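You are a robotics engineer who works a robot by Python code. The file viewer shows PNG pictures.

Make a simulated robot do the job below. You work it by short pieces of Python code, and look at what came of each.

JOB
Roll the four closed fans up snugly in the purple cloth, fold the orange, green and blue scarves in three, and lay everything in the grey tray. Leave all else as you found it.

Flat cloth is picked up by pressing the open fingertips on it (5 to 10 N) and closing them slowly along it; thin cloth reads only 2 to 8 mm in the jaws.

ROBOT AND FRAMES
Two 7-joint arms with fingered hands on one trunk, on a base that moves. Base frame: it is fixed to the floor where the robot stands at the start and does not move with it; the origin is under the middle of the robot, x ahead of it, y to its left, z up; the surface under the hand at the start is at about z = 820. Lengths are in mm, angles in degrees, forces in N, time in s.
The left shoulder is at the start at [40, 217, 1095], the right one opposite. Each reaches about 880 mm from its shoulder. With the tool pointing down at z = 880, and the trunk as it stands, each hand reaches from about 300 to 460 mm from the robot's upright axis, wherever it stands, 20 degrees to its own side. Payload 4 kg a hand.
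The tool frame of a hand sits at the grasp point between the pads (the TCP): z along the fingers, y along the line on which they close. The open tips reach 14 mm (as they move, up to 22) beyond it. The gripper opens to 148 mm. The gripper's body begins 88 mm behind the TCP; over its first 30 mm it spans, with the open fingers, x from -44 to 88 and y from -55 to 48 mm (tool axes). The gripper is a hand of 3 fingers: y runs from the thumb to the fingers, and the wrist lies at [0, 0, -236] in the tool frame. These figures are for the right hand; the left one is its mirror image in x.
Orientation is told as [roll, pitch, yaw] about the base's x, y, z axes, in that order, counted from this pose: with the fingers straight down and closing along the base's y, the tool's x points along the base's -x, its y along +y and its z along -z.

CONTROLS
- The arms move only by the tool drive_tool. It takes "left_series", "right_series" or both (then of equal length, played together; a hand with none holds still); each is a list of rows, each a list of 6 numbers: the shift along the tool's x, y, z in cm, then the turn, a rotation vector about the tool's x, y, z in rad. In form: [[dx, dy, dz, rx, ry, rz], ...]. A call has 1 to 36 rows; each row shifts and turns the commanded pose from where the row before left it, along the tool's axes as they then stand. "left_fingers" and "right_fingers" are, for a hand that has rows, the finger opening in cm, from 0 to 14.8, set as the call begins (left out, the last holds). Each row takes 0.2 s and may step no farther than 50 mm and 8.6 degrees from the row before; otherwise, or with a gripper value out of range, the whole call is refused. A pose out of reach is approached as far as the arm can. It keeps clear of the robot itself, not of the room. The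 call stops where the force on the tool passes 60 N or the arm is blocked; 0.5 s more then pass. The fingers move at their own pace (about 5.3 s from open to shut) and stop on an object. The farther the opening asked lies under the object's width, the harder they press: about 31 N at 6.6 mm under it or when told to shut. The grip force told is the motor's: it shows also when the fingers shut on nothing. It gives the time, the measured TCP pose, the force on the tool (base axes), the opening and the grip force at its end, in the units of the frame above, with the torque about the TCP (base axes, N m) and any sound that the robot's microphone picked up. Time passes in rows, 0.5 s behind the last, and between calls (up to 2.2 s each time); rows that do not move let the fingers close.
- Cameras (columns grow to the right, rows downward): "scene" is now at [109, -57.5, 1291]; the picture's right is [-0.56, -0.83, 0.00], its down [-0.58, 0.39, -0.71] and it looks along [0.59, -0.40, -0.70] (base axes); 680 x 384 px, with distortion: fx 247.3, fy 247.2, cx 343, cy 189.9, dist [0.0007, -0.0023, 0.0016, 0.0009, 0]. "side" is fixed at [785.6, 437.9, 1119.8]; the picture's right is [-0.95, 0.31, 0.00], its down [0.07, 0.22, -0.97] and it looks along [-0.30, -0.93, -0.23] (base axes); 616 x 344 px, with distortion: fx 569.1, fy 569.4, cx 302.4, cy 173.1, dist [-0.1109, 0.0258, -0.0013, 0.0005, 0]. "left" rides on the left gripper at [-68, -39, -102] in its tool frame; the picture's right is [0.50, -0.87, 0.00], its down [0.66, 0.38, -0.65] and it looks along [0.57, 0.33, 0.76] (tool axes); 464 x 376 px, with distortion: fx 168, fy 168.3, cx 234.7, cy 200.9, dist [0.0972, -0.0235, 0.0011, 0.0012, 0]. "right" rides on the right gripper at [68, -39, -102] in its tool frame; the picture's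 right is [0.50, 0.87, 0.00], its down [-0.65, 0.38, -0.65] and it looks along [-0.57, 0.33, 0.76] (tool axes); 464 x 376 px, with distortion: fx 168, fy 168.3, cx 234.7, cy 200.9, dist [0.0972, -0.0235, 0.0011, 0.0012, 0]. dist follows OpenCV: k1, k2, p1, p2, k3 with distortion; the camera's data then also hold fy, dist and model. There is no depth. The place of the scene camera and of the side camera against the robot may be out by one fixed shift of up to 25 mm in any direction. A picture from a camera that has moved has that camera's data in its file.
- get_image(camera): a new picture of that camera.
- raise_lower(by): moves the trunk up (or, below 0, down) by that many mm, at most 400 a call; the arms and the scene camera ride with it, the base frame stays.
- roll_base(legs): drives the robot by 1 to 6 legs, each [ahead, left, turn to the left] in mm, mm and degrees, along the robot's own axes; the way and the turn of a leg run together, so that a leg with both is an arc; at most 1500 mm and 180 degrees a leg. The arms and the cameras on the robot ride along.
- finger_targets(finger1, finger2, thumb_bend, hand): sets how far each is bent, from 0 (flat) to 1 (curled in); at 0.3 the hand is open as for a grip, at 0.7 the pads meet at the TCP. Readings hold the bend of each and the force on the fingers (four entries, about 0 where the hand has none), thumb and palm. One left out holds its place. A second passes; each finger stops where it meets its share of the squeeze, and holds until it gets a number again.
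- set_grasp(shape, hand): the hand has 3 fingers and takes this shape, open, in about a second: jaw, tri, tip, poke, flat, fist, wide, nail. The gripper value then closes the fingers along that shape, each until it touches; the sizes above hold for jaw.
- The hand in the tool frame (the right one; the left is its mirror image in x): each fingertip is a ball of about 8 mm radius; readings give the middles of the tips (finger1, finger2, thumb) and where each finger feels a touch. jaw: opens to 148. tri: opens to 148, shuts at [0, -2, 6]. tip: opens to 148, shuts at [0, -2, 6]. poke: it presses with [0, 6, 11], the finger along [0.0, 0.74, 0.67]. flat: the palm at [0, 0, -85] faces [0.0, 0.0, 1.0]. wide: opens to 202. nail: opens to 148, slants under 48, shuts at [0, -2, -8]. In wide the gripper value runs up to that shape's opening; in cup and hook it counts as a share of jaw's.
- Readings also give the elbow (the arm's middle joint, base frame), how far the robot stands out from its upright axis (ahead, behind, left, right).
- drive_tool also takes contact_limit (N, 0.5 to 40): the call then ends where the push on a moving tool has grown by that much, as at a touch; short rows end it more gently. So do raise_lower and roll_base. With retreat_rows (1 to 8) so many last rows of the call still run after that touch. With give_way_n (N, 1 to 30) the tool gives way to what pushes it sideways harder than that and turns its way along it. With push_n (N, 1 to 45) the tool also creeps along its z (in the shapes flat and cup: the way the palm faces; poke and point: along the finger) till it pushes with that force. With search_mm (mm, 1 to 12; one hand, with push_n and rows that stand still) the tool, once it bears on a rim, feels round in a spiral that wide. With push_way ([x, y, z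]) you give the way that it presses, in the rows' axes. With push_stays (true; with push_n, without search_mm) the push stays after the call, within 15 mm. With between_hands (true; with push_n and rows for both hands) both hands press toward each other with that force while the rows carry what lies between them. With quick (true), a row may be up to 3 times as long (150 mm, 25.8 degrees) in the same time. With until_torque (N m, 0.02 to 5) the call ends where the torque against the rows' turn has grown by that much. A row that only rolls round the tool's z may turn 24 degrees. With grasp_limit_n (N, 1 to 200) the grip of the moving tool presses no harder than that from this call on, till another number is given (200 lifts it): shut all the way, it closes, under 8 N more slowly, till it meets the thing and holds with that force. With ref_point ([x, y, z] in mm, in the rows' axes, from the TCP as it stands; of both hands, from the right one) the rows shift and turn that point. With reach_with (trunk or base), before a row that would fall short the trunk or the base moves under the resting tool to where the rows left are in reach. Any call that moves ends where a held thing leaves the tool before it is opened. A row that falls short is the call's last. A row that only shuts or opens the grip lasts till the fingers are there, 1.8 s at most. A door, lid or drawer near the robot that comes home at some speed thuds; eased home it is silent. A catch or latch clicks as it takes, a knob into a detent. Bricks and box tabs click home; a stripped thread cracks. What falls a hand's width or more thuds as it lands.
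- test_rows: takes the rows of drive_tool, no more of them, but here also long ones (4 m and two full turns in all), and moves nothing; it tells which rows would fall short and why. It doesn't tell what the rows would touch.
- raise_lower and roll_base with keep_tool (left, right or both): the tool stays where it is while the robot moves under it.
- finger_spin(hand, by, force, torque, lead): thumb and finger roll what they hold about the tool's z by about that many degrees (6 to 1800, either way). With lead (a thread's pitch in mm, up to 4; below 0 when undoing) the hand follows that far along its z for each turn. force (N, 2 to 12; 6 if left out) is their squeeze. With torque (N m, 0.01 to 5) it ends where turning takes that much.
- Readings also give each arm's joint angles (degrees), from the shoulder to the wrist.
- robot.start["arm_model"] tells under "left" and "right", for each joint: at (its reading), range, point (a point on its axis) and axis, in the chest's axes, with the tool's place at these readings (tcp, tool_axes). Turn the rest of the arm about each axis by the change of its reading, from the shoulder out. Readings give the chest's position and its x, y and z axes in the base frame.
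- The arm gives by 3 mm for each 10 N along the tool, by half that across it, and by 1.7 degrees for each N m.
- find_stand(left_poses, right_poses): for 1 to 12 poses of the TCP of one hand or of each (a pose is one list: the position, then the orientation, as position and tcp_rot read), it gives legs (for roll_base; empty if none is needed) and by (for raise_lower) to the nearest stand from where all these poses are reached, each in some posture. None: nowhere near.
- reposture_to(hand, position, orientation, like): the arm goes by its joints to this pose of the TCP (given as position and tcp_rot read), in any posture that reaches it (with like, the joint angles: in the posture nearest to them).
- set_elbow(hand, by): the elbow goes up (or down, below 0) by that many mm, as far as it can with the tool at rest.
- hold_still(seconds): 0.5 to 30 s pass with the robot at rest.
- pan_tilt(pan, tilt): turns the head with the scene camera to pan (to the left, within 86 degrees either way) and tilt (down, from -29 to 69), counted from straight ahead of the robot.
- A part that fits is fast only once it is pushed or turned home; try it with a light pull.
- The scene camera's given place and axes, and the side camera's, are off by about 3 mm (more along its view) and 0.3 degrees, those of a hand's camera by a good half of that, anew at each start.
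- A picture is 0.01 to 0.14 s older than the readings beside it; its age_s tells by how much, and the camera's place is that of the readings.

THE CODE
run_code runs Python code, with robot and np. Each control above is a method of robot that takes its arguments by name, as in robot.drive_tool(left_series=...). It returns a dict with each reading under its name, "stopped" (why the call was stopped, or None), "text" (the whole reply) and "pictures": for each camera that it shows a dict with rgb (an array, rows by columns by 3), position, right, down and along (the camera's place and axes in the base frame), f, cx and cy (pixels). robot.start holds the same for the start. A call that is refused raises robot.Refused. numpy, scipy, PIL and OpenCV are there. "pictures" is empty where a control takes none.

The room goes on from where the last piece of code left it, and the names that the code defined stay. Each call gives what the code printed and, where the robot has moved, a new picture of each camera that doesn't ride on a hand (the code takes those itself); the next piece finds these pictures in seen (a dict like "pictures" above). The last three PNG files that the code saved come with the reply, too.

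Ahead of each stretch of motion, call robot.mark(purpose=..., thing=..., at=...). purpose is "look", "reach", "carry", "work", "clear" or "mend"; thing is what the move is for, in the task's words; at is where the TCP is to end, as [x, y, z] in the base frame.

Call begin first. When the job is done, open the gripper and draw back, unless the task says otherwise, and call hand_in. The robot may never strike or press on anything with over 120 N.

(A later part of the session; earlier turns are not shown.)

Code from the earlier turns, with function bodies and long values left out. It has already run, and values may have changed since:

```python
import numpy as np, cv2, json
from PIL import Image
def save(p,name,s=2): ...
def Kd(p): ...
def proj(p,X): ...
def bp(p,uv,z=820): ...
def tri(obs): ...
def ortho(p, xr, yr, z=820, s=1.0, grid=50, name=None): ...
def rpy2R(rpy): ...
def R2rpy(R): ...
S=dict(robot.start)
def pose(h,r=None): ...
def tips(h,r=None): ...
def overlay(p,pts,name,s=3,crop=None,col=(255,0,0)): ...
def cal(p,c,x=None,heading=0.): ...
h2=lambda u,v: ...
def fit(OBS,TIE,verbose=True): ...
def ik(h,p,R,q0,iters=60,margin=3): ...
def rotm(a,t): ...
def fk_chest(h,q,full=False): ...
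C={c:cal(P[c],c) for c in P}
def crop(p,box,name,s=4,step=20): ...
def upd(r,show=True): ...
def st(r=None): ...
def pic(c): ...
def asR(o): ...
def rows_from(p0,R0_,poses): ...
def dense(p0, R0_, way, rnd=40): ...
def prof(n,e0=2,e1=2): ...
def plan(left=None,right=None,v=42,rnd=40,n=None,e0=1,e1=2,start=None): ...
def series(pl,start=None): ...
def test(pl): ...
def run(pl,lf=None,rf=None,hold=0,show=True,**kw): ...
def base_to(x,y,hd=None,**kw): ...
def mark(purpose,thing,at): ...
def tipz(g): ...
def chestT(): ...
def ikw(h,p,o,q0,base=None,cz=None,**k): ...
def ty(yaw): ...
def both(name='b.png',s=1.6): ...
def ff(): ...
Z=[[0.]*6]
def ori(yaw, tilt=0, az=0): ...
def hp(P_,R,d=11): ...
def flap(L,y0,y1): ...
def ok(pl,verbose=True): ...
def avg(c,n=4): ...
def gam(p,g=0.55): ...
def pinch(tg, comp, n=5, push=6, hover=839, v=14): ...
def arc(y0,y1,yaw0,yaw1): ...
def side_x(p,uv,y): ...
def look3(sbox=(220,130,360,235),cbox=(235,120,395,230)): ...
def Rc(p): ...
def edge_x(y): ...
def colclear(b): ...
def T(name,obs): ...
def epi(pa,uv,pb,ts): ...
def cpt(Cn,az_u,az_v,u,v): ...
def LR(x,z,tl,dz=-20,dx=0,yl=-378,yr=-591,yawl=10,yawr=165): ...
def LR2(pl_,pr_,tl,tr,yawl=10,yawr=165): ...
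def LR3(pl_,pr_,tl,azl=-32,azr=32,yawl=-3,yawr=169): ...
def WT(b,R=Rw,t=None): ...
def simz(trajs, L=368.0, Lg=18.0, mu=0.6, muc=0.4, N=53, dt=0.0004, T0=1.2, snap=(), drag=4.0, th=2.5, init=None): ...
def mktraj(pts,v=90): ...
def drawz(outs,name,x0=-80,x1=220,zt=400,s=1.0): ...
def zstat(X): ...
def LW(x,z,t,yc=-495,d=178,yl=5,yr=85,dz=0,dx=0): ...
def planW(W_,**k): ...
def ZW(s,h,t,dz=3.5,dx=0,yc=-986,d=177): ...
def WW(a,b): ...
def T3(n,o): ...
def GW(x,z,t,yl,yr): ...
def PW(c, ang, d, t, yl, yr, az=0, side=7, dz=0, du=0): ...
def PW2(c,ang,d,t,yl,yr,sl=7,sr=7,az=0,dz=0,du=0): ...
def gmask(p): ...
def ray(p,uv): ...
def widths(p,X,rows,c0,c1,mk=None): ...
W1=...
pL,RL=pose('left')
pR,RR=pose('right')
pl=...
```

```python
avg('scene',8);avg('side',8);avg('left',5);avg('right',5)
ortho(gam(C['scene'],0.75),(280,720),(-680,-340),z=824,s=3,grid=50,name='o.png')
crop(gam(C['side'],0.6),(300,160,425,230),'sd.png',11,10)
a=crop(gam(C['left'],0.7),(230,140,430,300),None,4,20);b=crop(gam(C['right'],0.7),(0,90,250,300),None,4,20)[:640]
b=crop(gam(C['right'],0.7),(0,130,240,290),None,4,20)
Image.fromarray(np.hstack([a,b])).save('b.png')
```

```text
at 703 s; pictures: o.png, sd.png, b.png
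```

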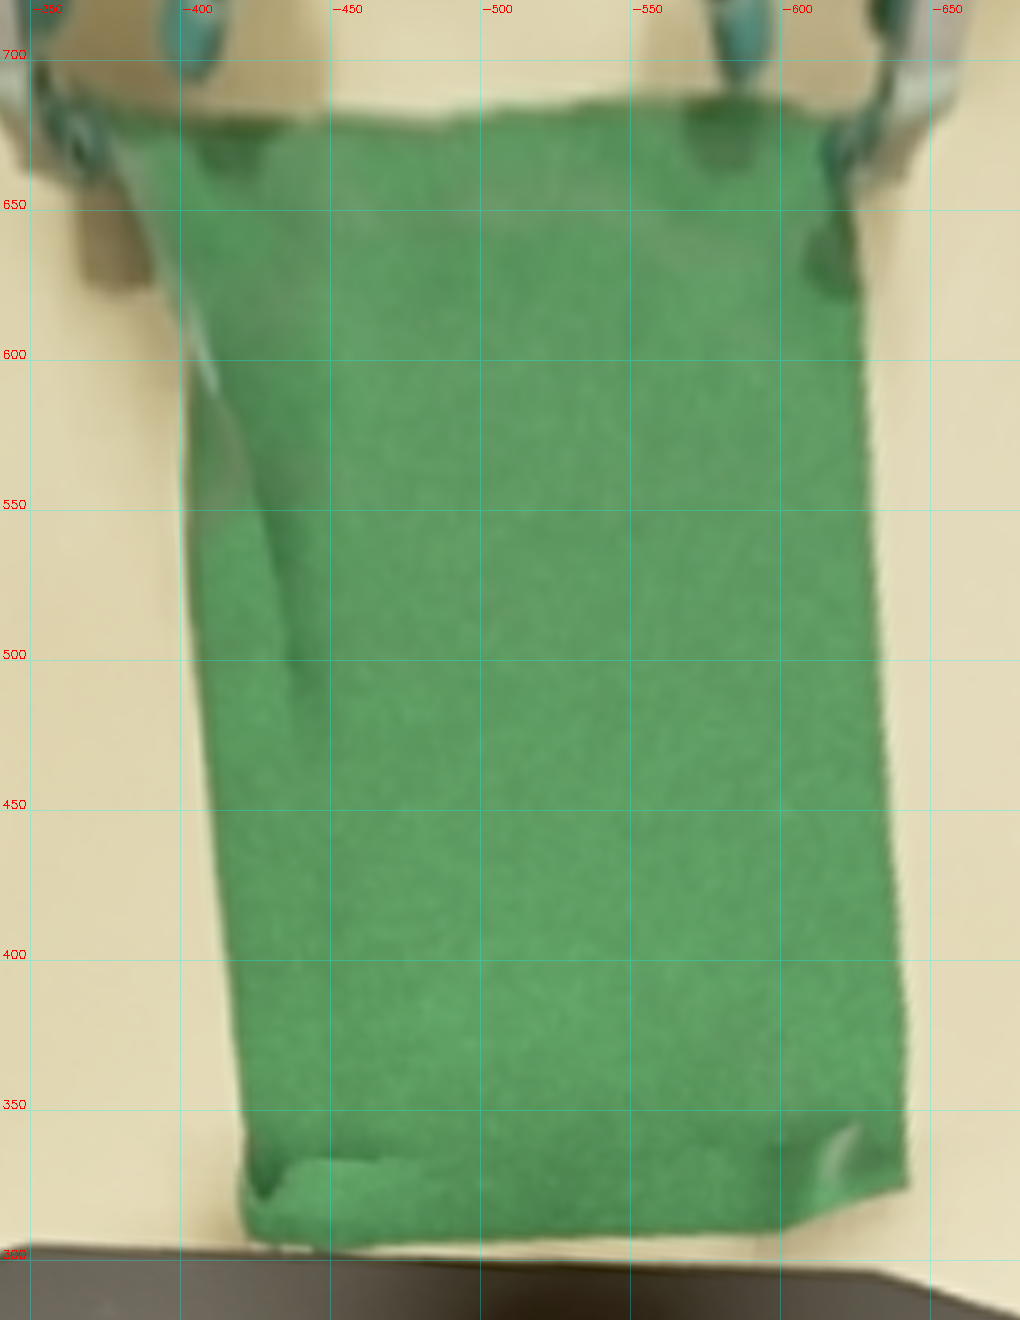

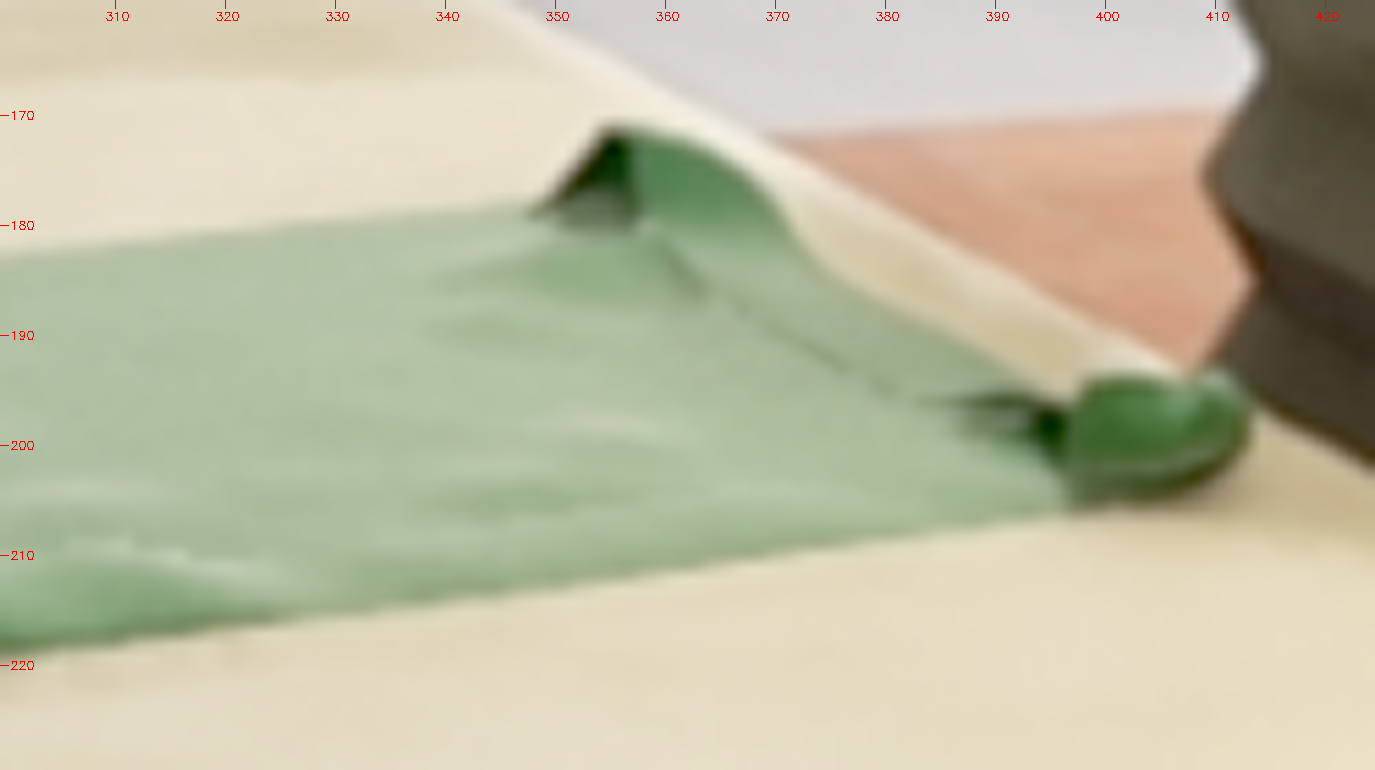

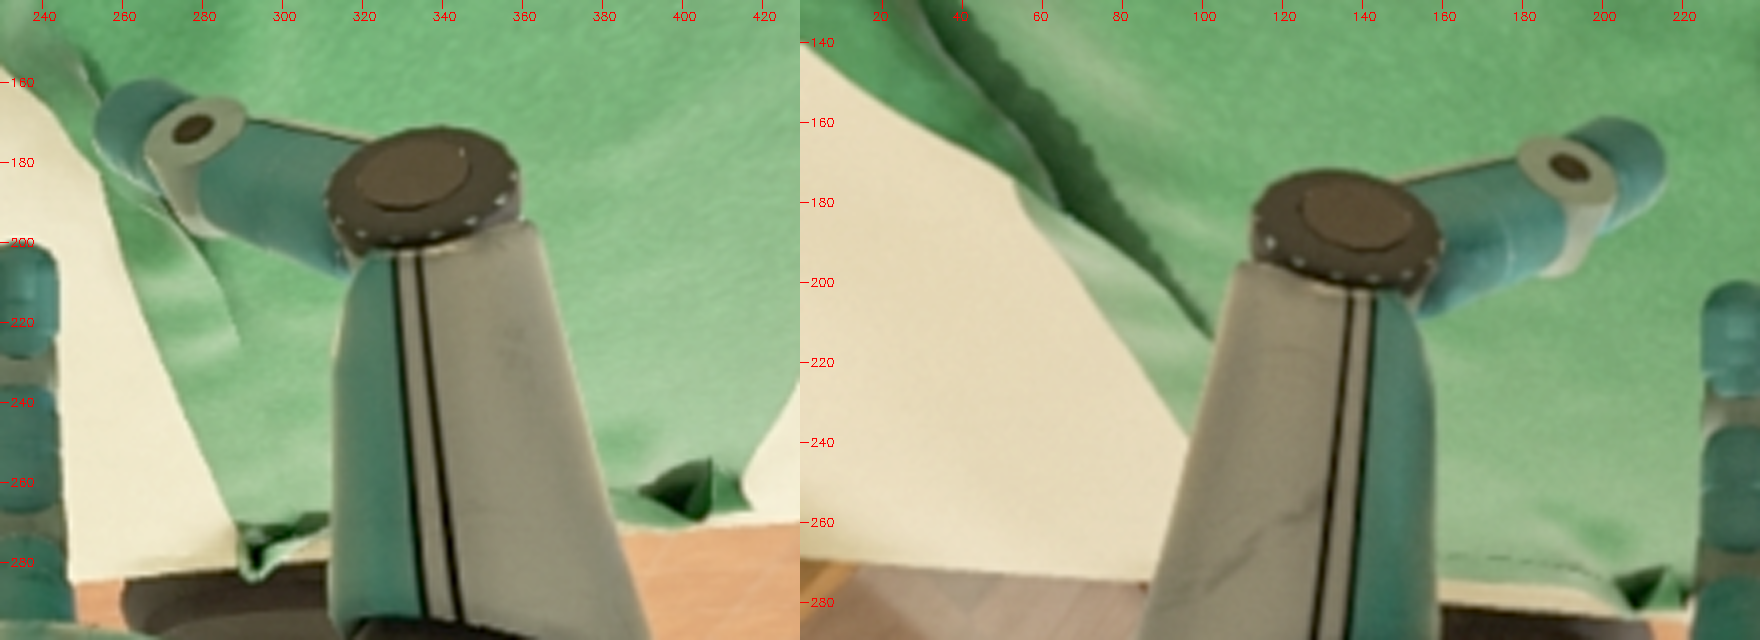

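```python
cr=np.array([661.5,-605.]);Rr=ori(167)
mark('reach','green scarf, far right corner',[*cr,837])
pl=plan(right=[([*cr,868],Rr),([*cr,840],Rr)],left=[([630,-408,880],ori(14)),([630,-409,862],ori(14))],v=22,rnd=12,e1=2)
if ok(pl):
    run(pl,lf=4,show=False);print(tips('right').round(1),tips('left').round(1))
    upd(robot.drive_tool(right_series=Z*3,push_n=6),show=False);print(S['right_position'],S['right_ft_force'],S['right_finger_gap'])
    upd(robot.drive_tool(right_series=Z*7,right_fingers=0,push_n=6,grasp_limit_n=30))
    both('b.png',1.8)
    ortho(gam(avg('scene',4),0.75),(280,720),(-680,-340),z=824,s=2,grid=50,name='o.png')
    crop(gam(avg('side',3),0.7),(170,160,430,250),'sd.png',5,10)
```

```text
[[ 678.9 -621.7  833.8]
 [ 638.3 -612.3  834. ]
 [ 667.5 -580.9  834.9]] [[ 638.1 -401.3  855.7]
 [ 620.5 -406.3  857.6]
 [ 632.3 -417.4  856.3]]
[661.1, -605.0, 836.7] [0.4, -0.6, 6.3] 32.8
t 709.7 stopped: None base [15.6, -487.5, -1.9] chest [23.0, -486.4, 1184.6]
  left [629.6, -408.2, 862.6] [-0.2, -0.2, 14.2] F [0.2, 0.5, 0.5] gap 5.0 g 0.0 q [93, 12, -116, 63, -98, 81, -50]
  right [660.8, -604.2, 837.1] [-0.3, 0.1, 166.9] F [-0.9, 0.3, 5.7] gap 0.0 g 30.4 q [89, 5, -122, 43, -89, 81, -68]
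at 710 s; pictures: scene, side, b.png, o.png, sd.png
```

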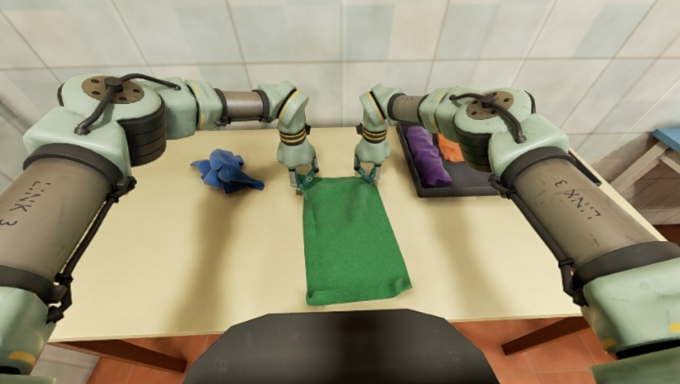

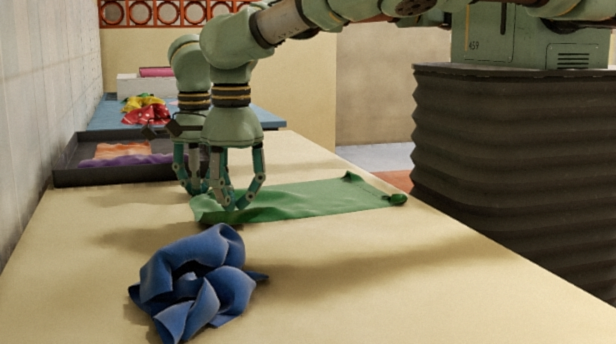

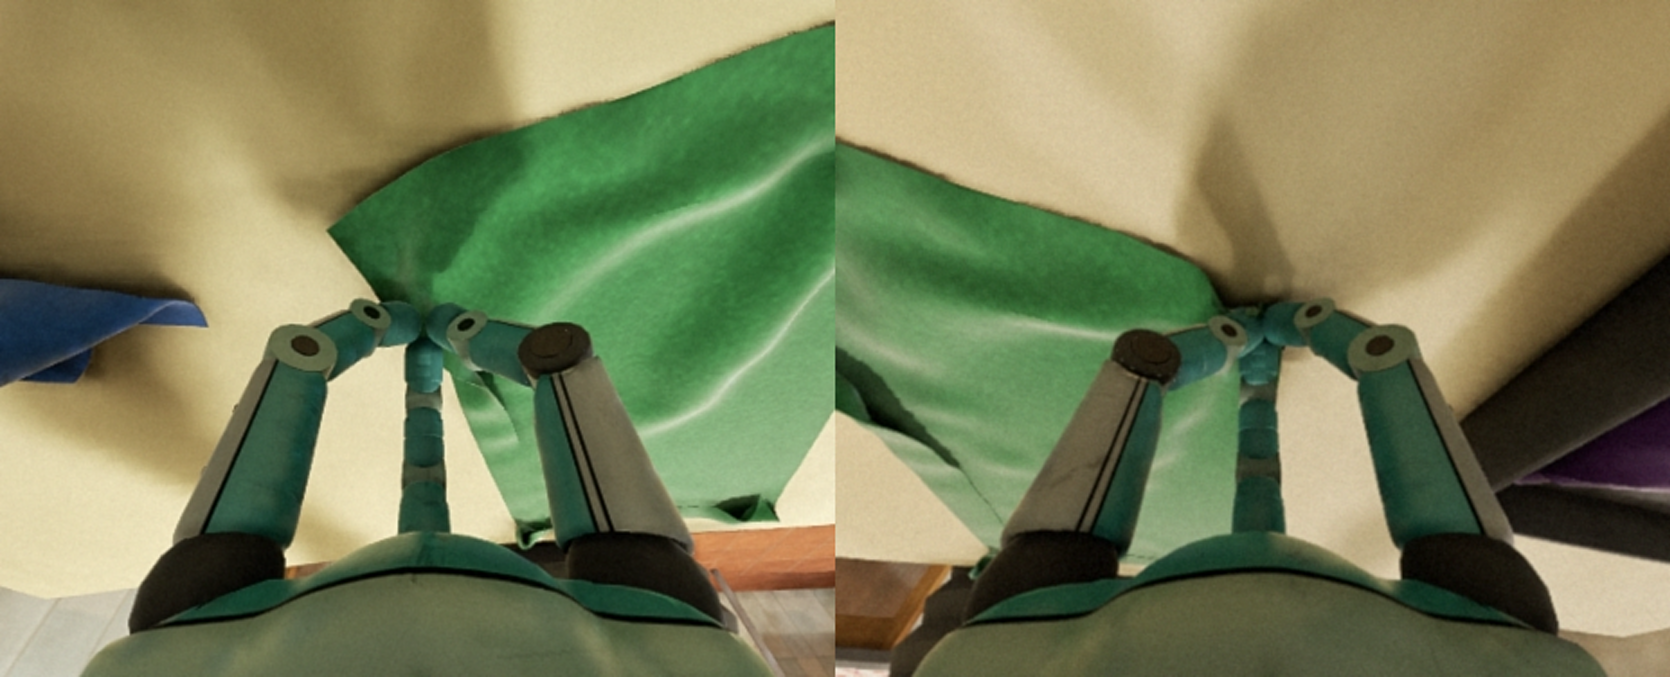

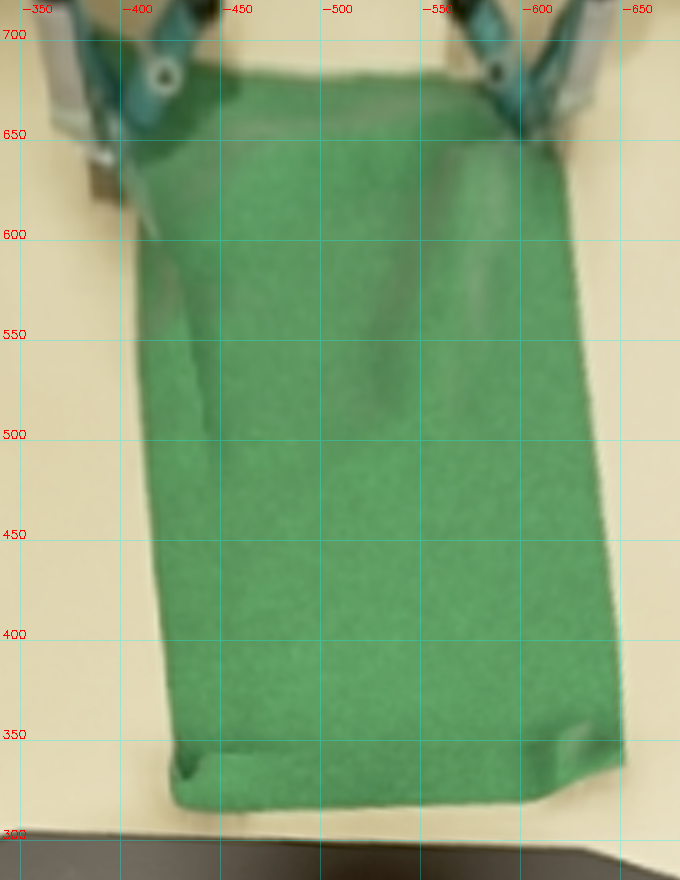

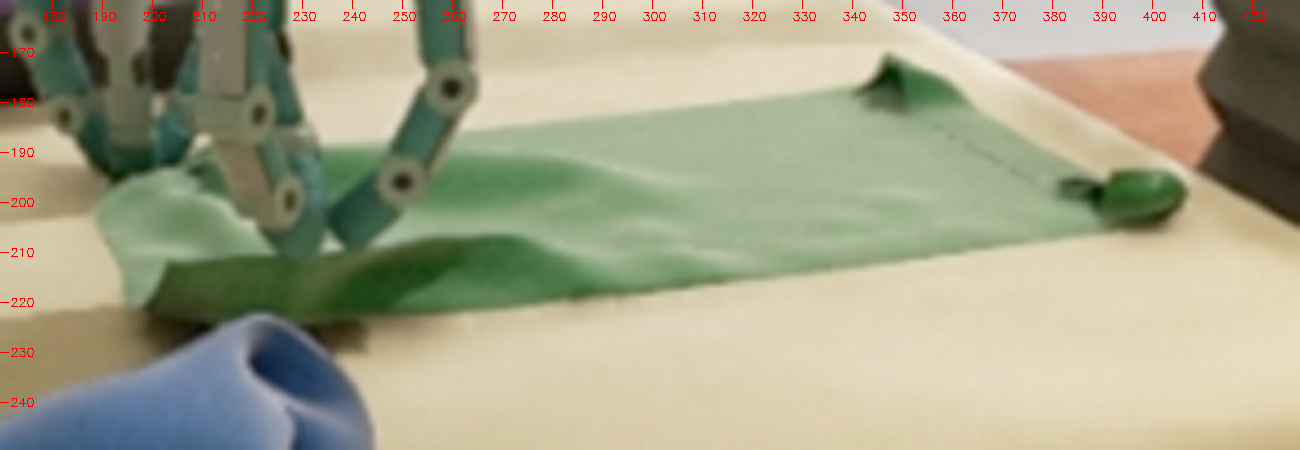

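```python
for k,v in S.items():
    if k.startswith('right') and 'joint' not in k: print(k,v)
t=tips('right');print(np.linalg.norm(t[0]-t[1]),np.linalg.norm(t[0]-t[2]),np.linalg.norm(t[1]-t[2]))
avg('right',5);avg('side',8);avg('scene',6)
crop(gam(C['right'],0.6),(170,130,300,230),'b.png',9,10)
crop(gam(C['side'],0.6),(165,165,245,230),'sd.png',12,10)
crop(gam(C['scene'],0.7),(340,150,400,205),'sc.png',14,10)
```

```text
right_position [660.8, -604.2, 837.1]
right_tcp_rot [-0.3, 0.1, 166.9]
right_ft_force [-0.9, 0.3, 5.7]
right_wrist_torque [-0.04, 0.09, -0.02]
right_finger_gap 0.0
right_gripper_force 30.4
right_shape jaw
right_bend [0.69, 0.71, 0.7]
right_finger forces [0.0, 0.0, 0.1, 0.1, 0.0, 0.0]
right_fingertips [[8.8, 6.3, 6.2], [-5.3, 2.7, 5.9], [0.4, -4.5, 5.7]]
right_elbow [416.0, -721.0, 1166.0]
right_touch [[21.9, 13.2, 2.6], None, [0.0, -41.9, 6.2]]
right_mean force [-0.8, 0.02, 5.37]
right hand out of reach, approached as far as the arm can row 15 (row 15: joint 5 at its end (1 is at the shoulder); short by 7.0 mm and 2.0 degrees)
14.555411364849904 13.691238074038411 9.185314365877714
at 710 s; pictures: b.png, sd.png, sc.png
```

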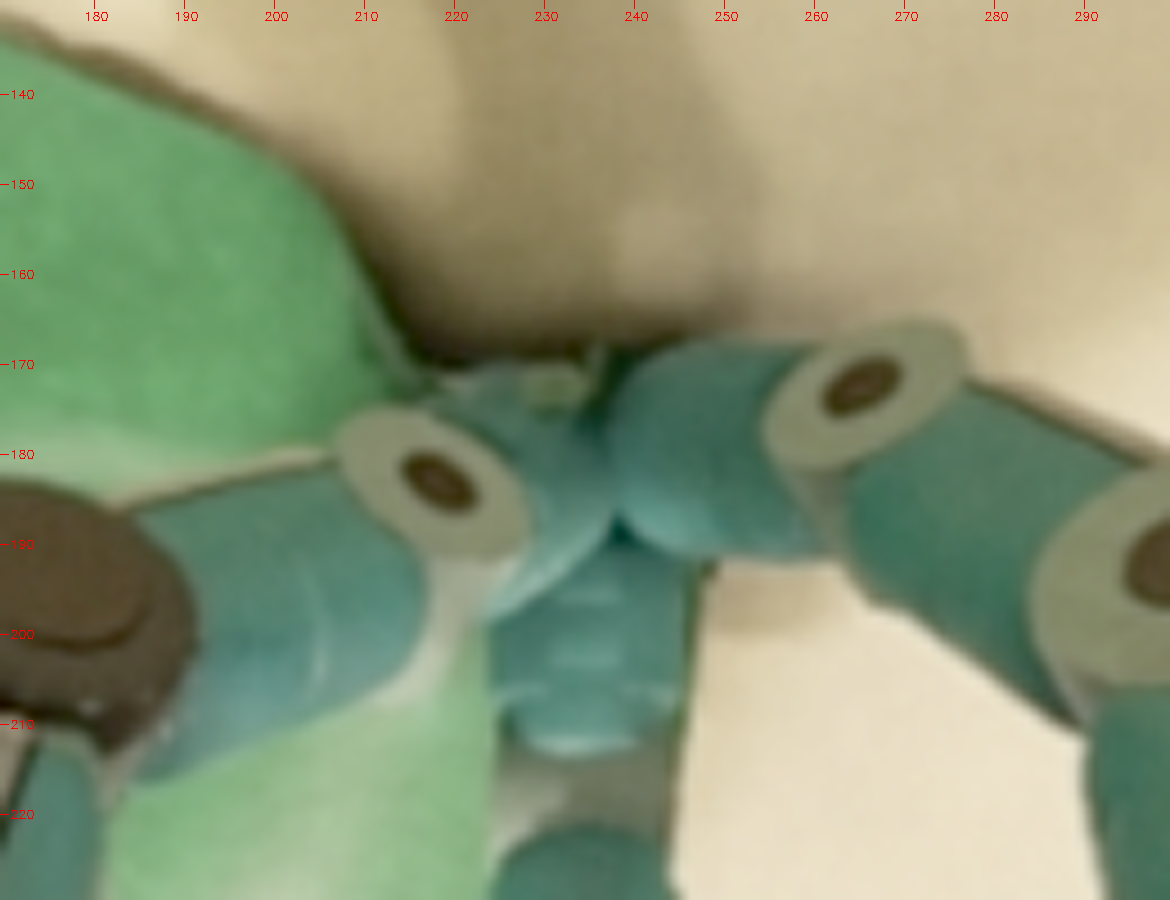

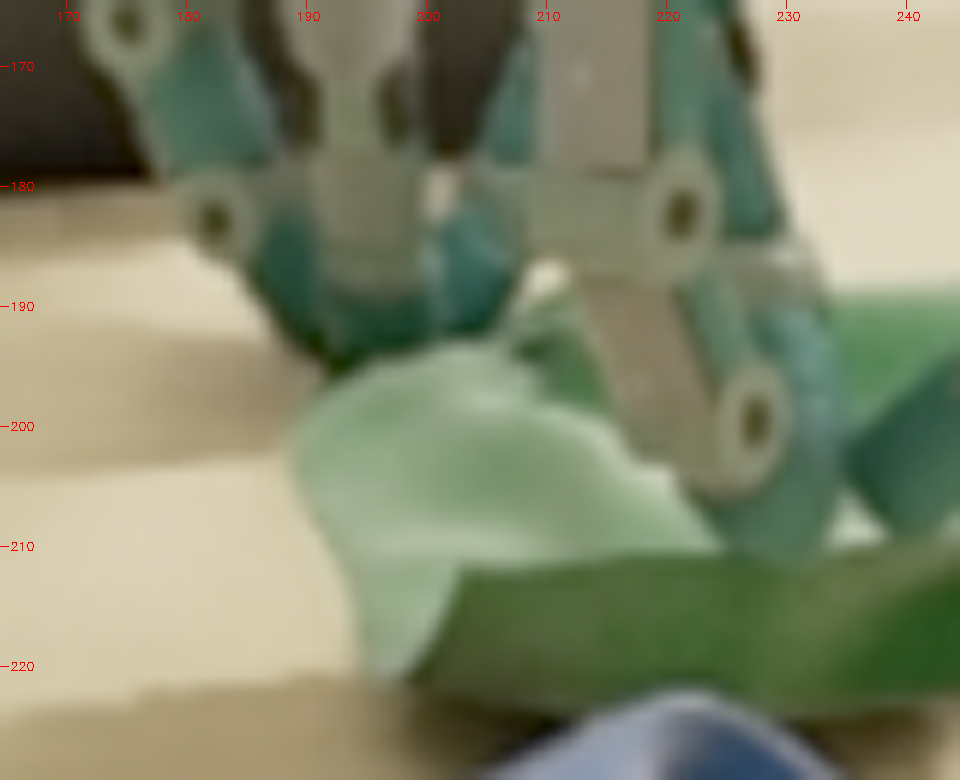

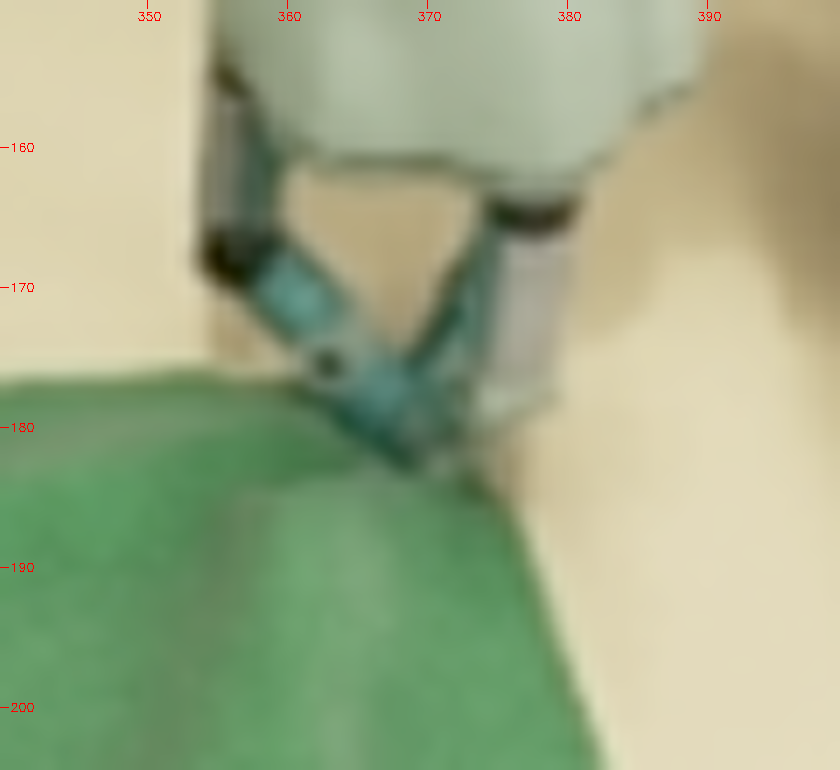

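```python
Rl=ori(14)
mark('work','green scarf: stroke the side hem open',[500,-404,840])
pl=plan(left=[([648,-430,864],Rl),([650,-428,840.5],Rl),([622,-400,839.5],Rl),([500,-404,839.5],Rl)],v=16,rnd=10)
if ok(pl):
    run(pl)
    both('b.png',1.8)
    ortho(gam(avg('scene',4),0.75),(280,720),(-680,-340),z=824,s=2,grid=50,name='o.png')
    crop(gam(avg('side',3),0.7),(170,160,430,250),'sd.png',5,10)
```

```text
t 713.9 stopped: None base [15.6, -487.5, -1.9] chest [22.6, -486.2, 1184.6]
  left [499.7, -404.3, 840.6] [0.4, 0.2, 14.2] F [0.4, 0.4, 0.0] gap 5.0 g 0.1 q [95, 22, -118, 100, -110, 75, -19]
  right [660.8, -604.1, 837.1] [-0.3, 0.1, 166.9] F [-1.1, -0.3, 6.1] gap 0.0 g 30.0 q [89, 5, -122, 42, -89, 81, -68]
   err left [-0.3 -0.3  1.1] 0.5 rows 15
at 714 s; pictures: scene, side, b.png, o.png, sd.png
```

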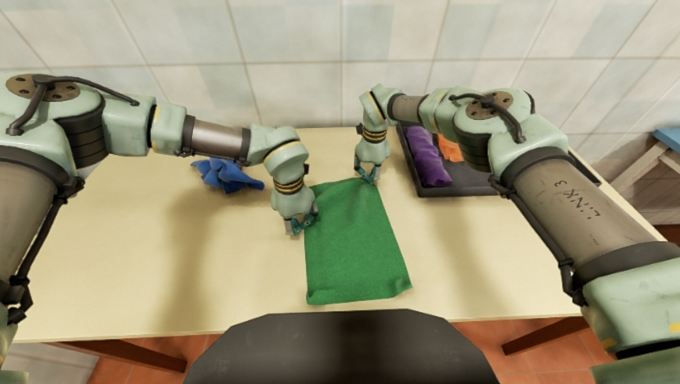

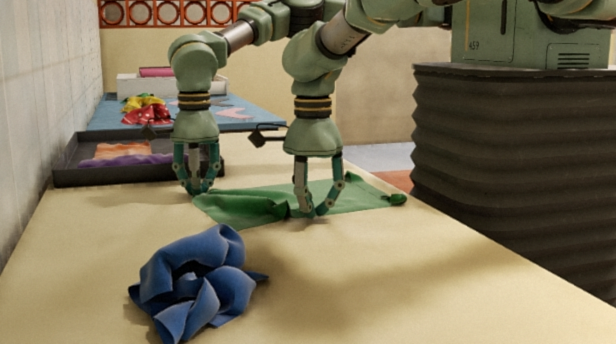

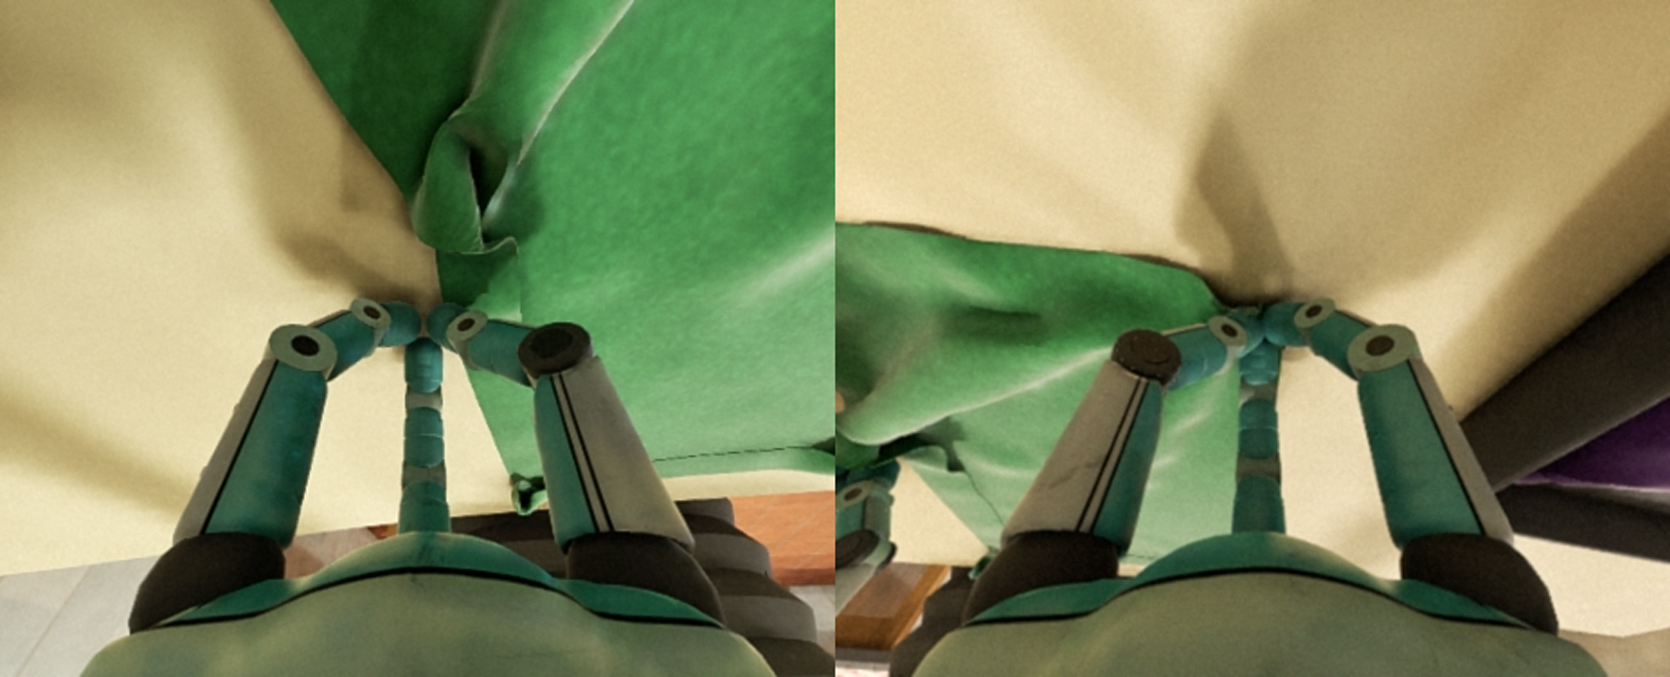

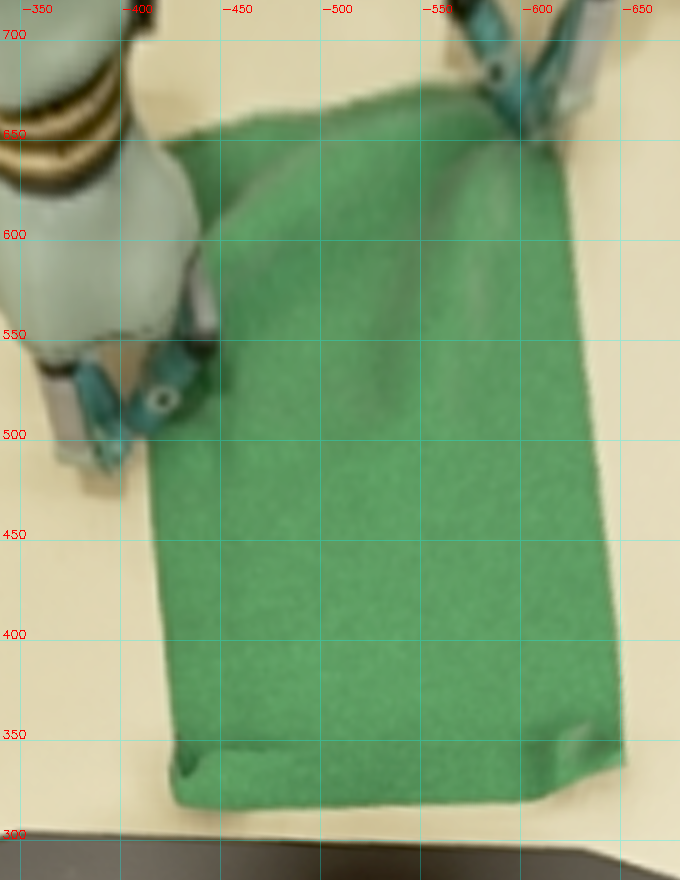

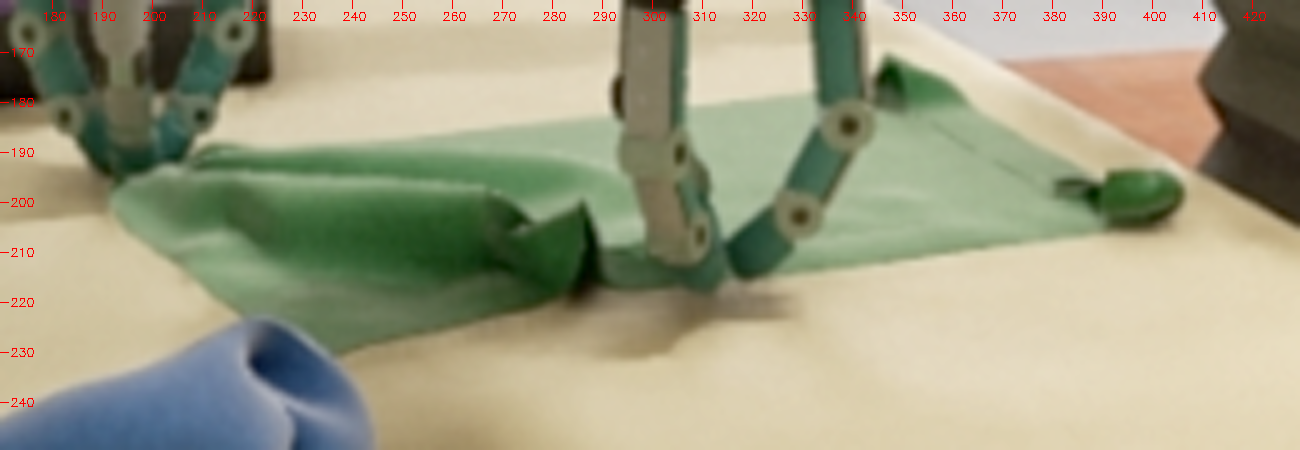

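```python
pL,RL=pose('left');pR,RR=pose('right')
mark('reach','green scarf, far left corner',[600,-385,895])
pl=plan(left=[(pL+[-2,8,30],RL),([530,-388,900],ori(16)),([590,-385,898],ori(20))],right=[(pR+[-2,0,28],RR)],v=30,rnd=25,e0=2)
if ok(pl):
    run(pl,lf=33)
    avg('left',3);avg('right',3);both('b.png',1.8)
    a=[ortho(gam(C['left'],0.8),(540,700),(-480,-320),z=824,s=5,grid=20),ortho(gam(C['right'],0.8),(580,740),(-680,-520),z=824,s=5,grid=20)]
    Image.fromarray(np.hstack(a)).save('o.png')
    crop(gam(avg('side',3),0.7),(170,160,430,250),'sd.png',5,10)
```

```text
t 715.8 stopped: None base [15.6, -487.5, -1.9] chest [23.8, -486.3, 1184.5]
  left [590.4, -385.4, 897.4] [-0.2, 0.3, 19.7] F [-0.3, 0.3, -0.3] gap 33.3 g 0.0 q [99, 20, -116, 80, -100, 82, -37]
  right [659.0, -604.4, 862.3] [-0.3, 0.1, 166.9] F [0.3, -0.3, -0.7] gap 0.0 g 30.3 q [93, 6, -121, 47, -89, 82, -67]
   err left [ 0.4 -0.4 -0.6] 0.5 rows 7
   err right [ 0.2 -0.3 -2.8] 0.0 rows 7
at 716 s; pictures: scene, side, b.png, o.png, sd.png
```

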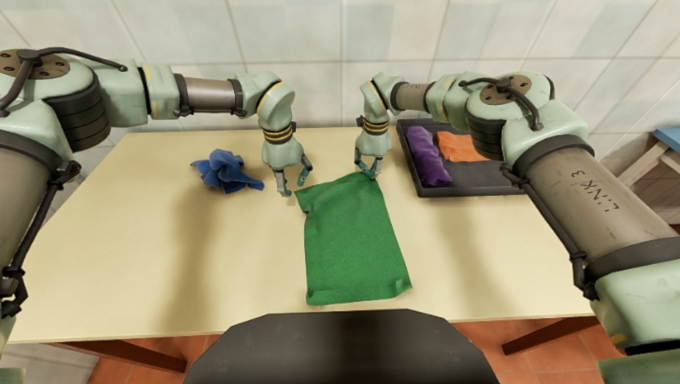

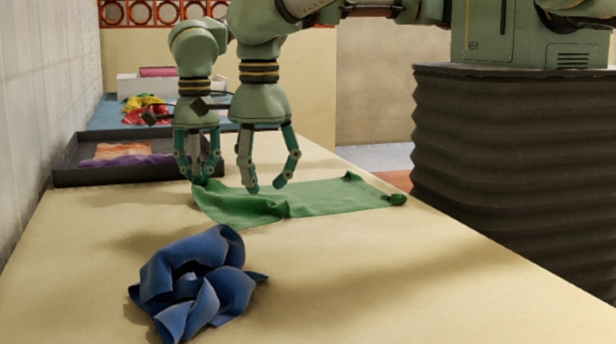

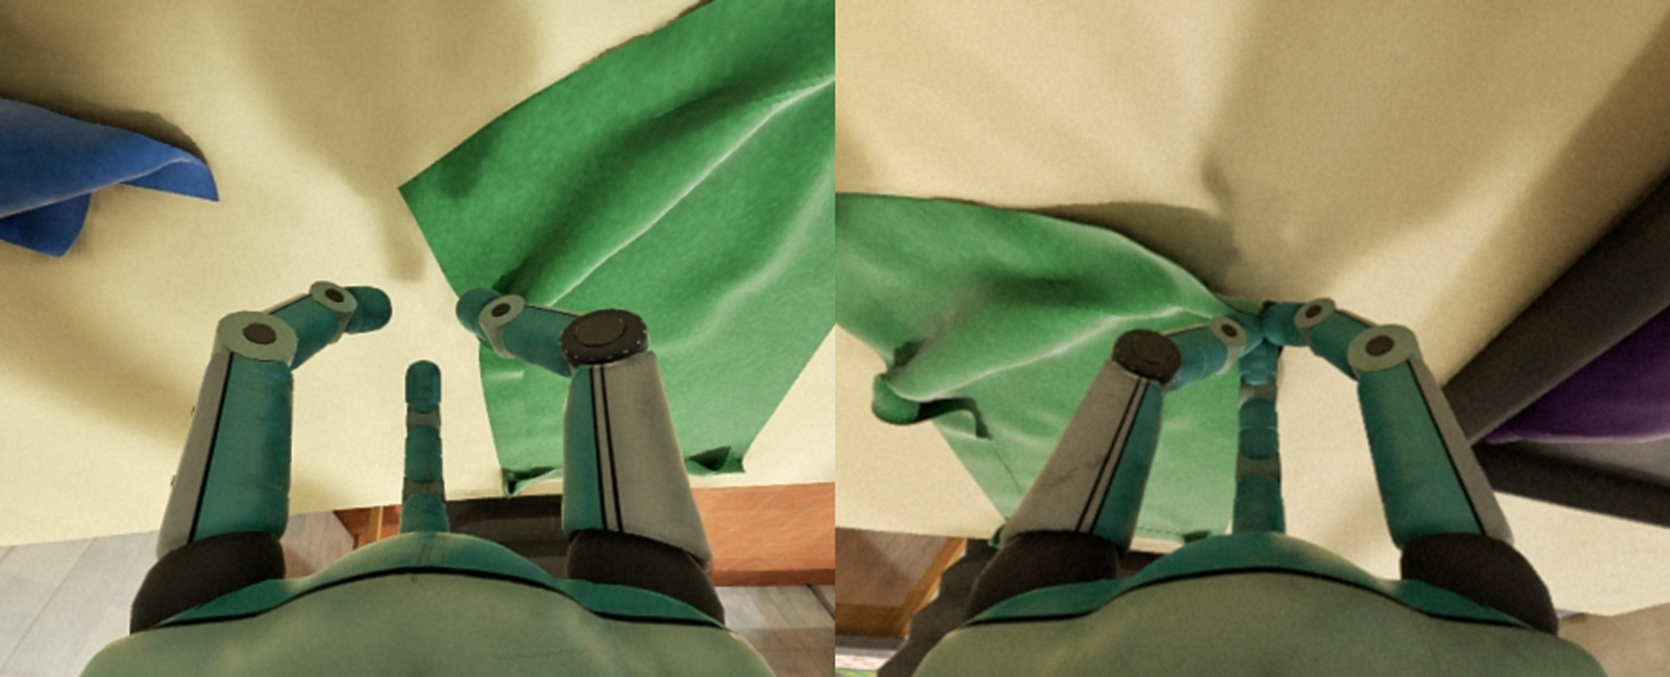

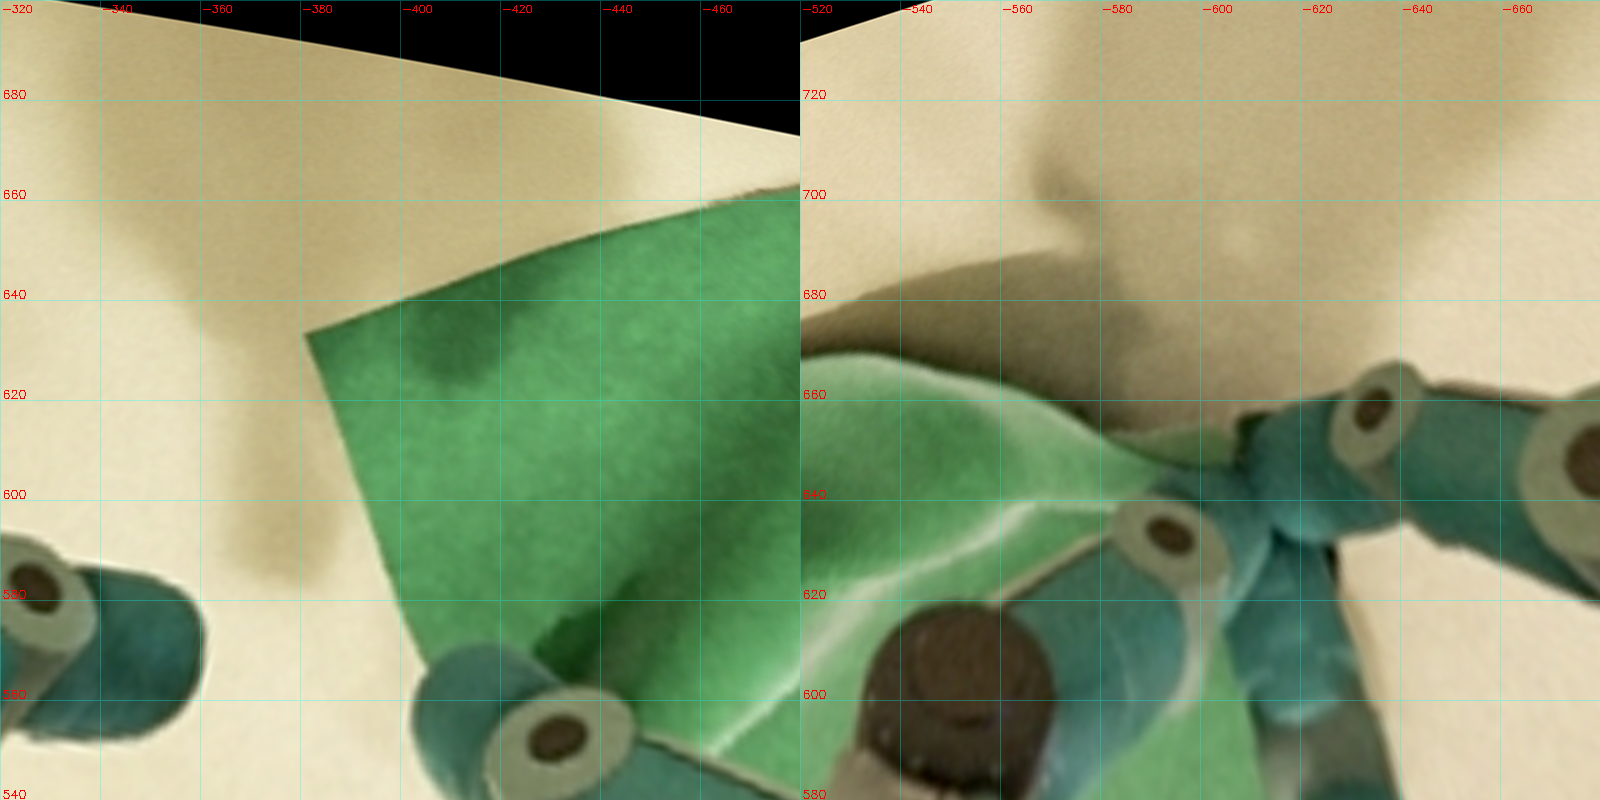

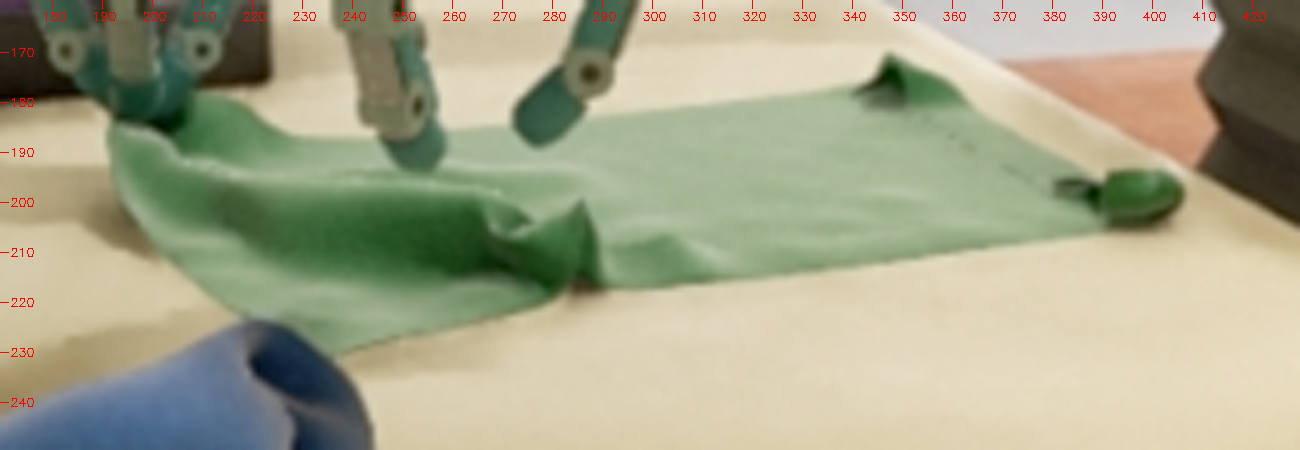

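```python
cl=np.array([621.4,-406.2]);Rl=ori(34.5)
mark('reach','green scarf, far left corner',[*cl,837])
pl=plan(left=[([*cl,866],Rl),([*cl,840],Rl)],v=26,rnd=12,e1=2)
if ok(pl):
    run(pl,show=False);print(tips('left').round(1))
    upd(robot.drive_tool(left_series=Z*3,push_n=6),show=False);print(S['left_position'],S['left_ft_force'],S['left_finger_gap'])
    upd(robot.drive_tool(left_series=Z*7,left_fingers=0,push_n=6,grasp_limit_n=30))
    print(S['left_fingertips'],S['left_finger forces'],S['right_fingertips'],S['right_finger forces'])
    both('b.png',1.8)
    crop(gam(avg('side',3),0.7),(170,160,430,250),'sd.png',5,10)
```

```text
[[ 631.9 -384.5  834. ]
 [ 598.  -407.4  833.4]
 [ 635.6 -424.9  833.5]]
[622.7, -406.1, 835.5] [-0.5, 0.9, 4.7] 33.7
t 722.4 stopped: None base [15.6, -487.5, -1.9] chest [23.0, -486.6, 1184.6]
  left [622.8, -407.1, 836.4] [0.0, -0.1, 34.7] F [-1.0, 0.3, 6.5] gap 0.0 g 30.5 q [90, 13, -116, 63, -100, 80, -28]
  right [658.5, -605.1, 862.2] [-0.3, 0.1, 166.9] F [0.4, -0.3, -0.4] gap 0.0 g 29.9 q [93, 6, -121, 47, -89, 82, -67]
[[-6.9, 4.8, 5.3], [3.5, 5.8, 6.5], [0.0, -3.2, 7.0]] [0.0, 0.0, 0.0, 0.0, 0.0, 0.1] [[8.8, 6.3, 6.2], [-5.3, 2.7, 5.9], [0.4, -4.5, 5.7]] [0.1, 0.1, 0.0, 0.0, 0.0, 0.0]
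at 722 s; pictures: scene, side, b.png, sd.png
```

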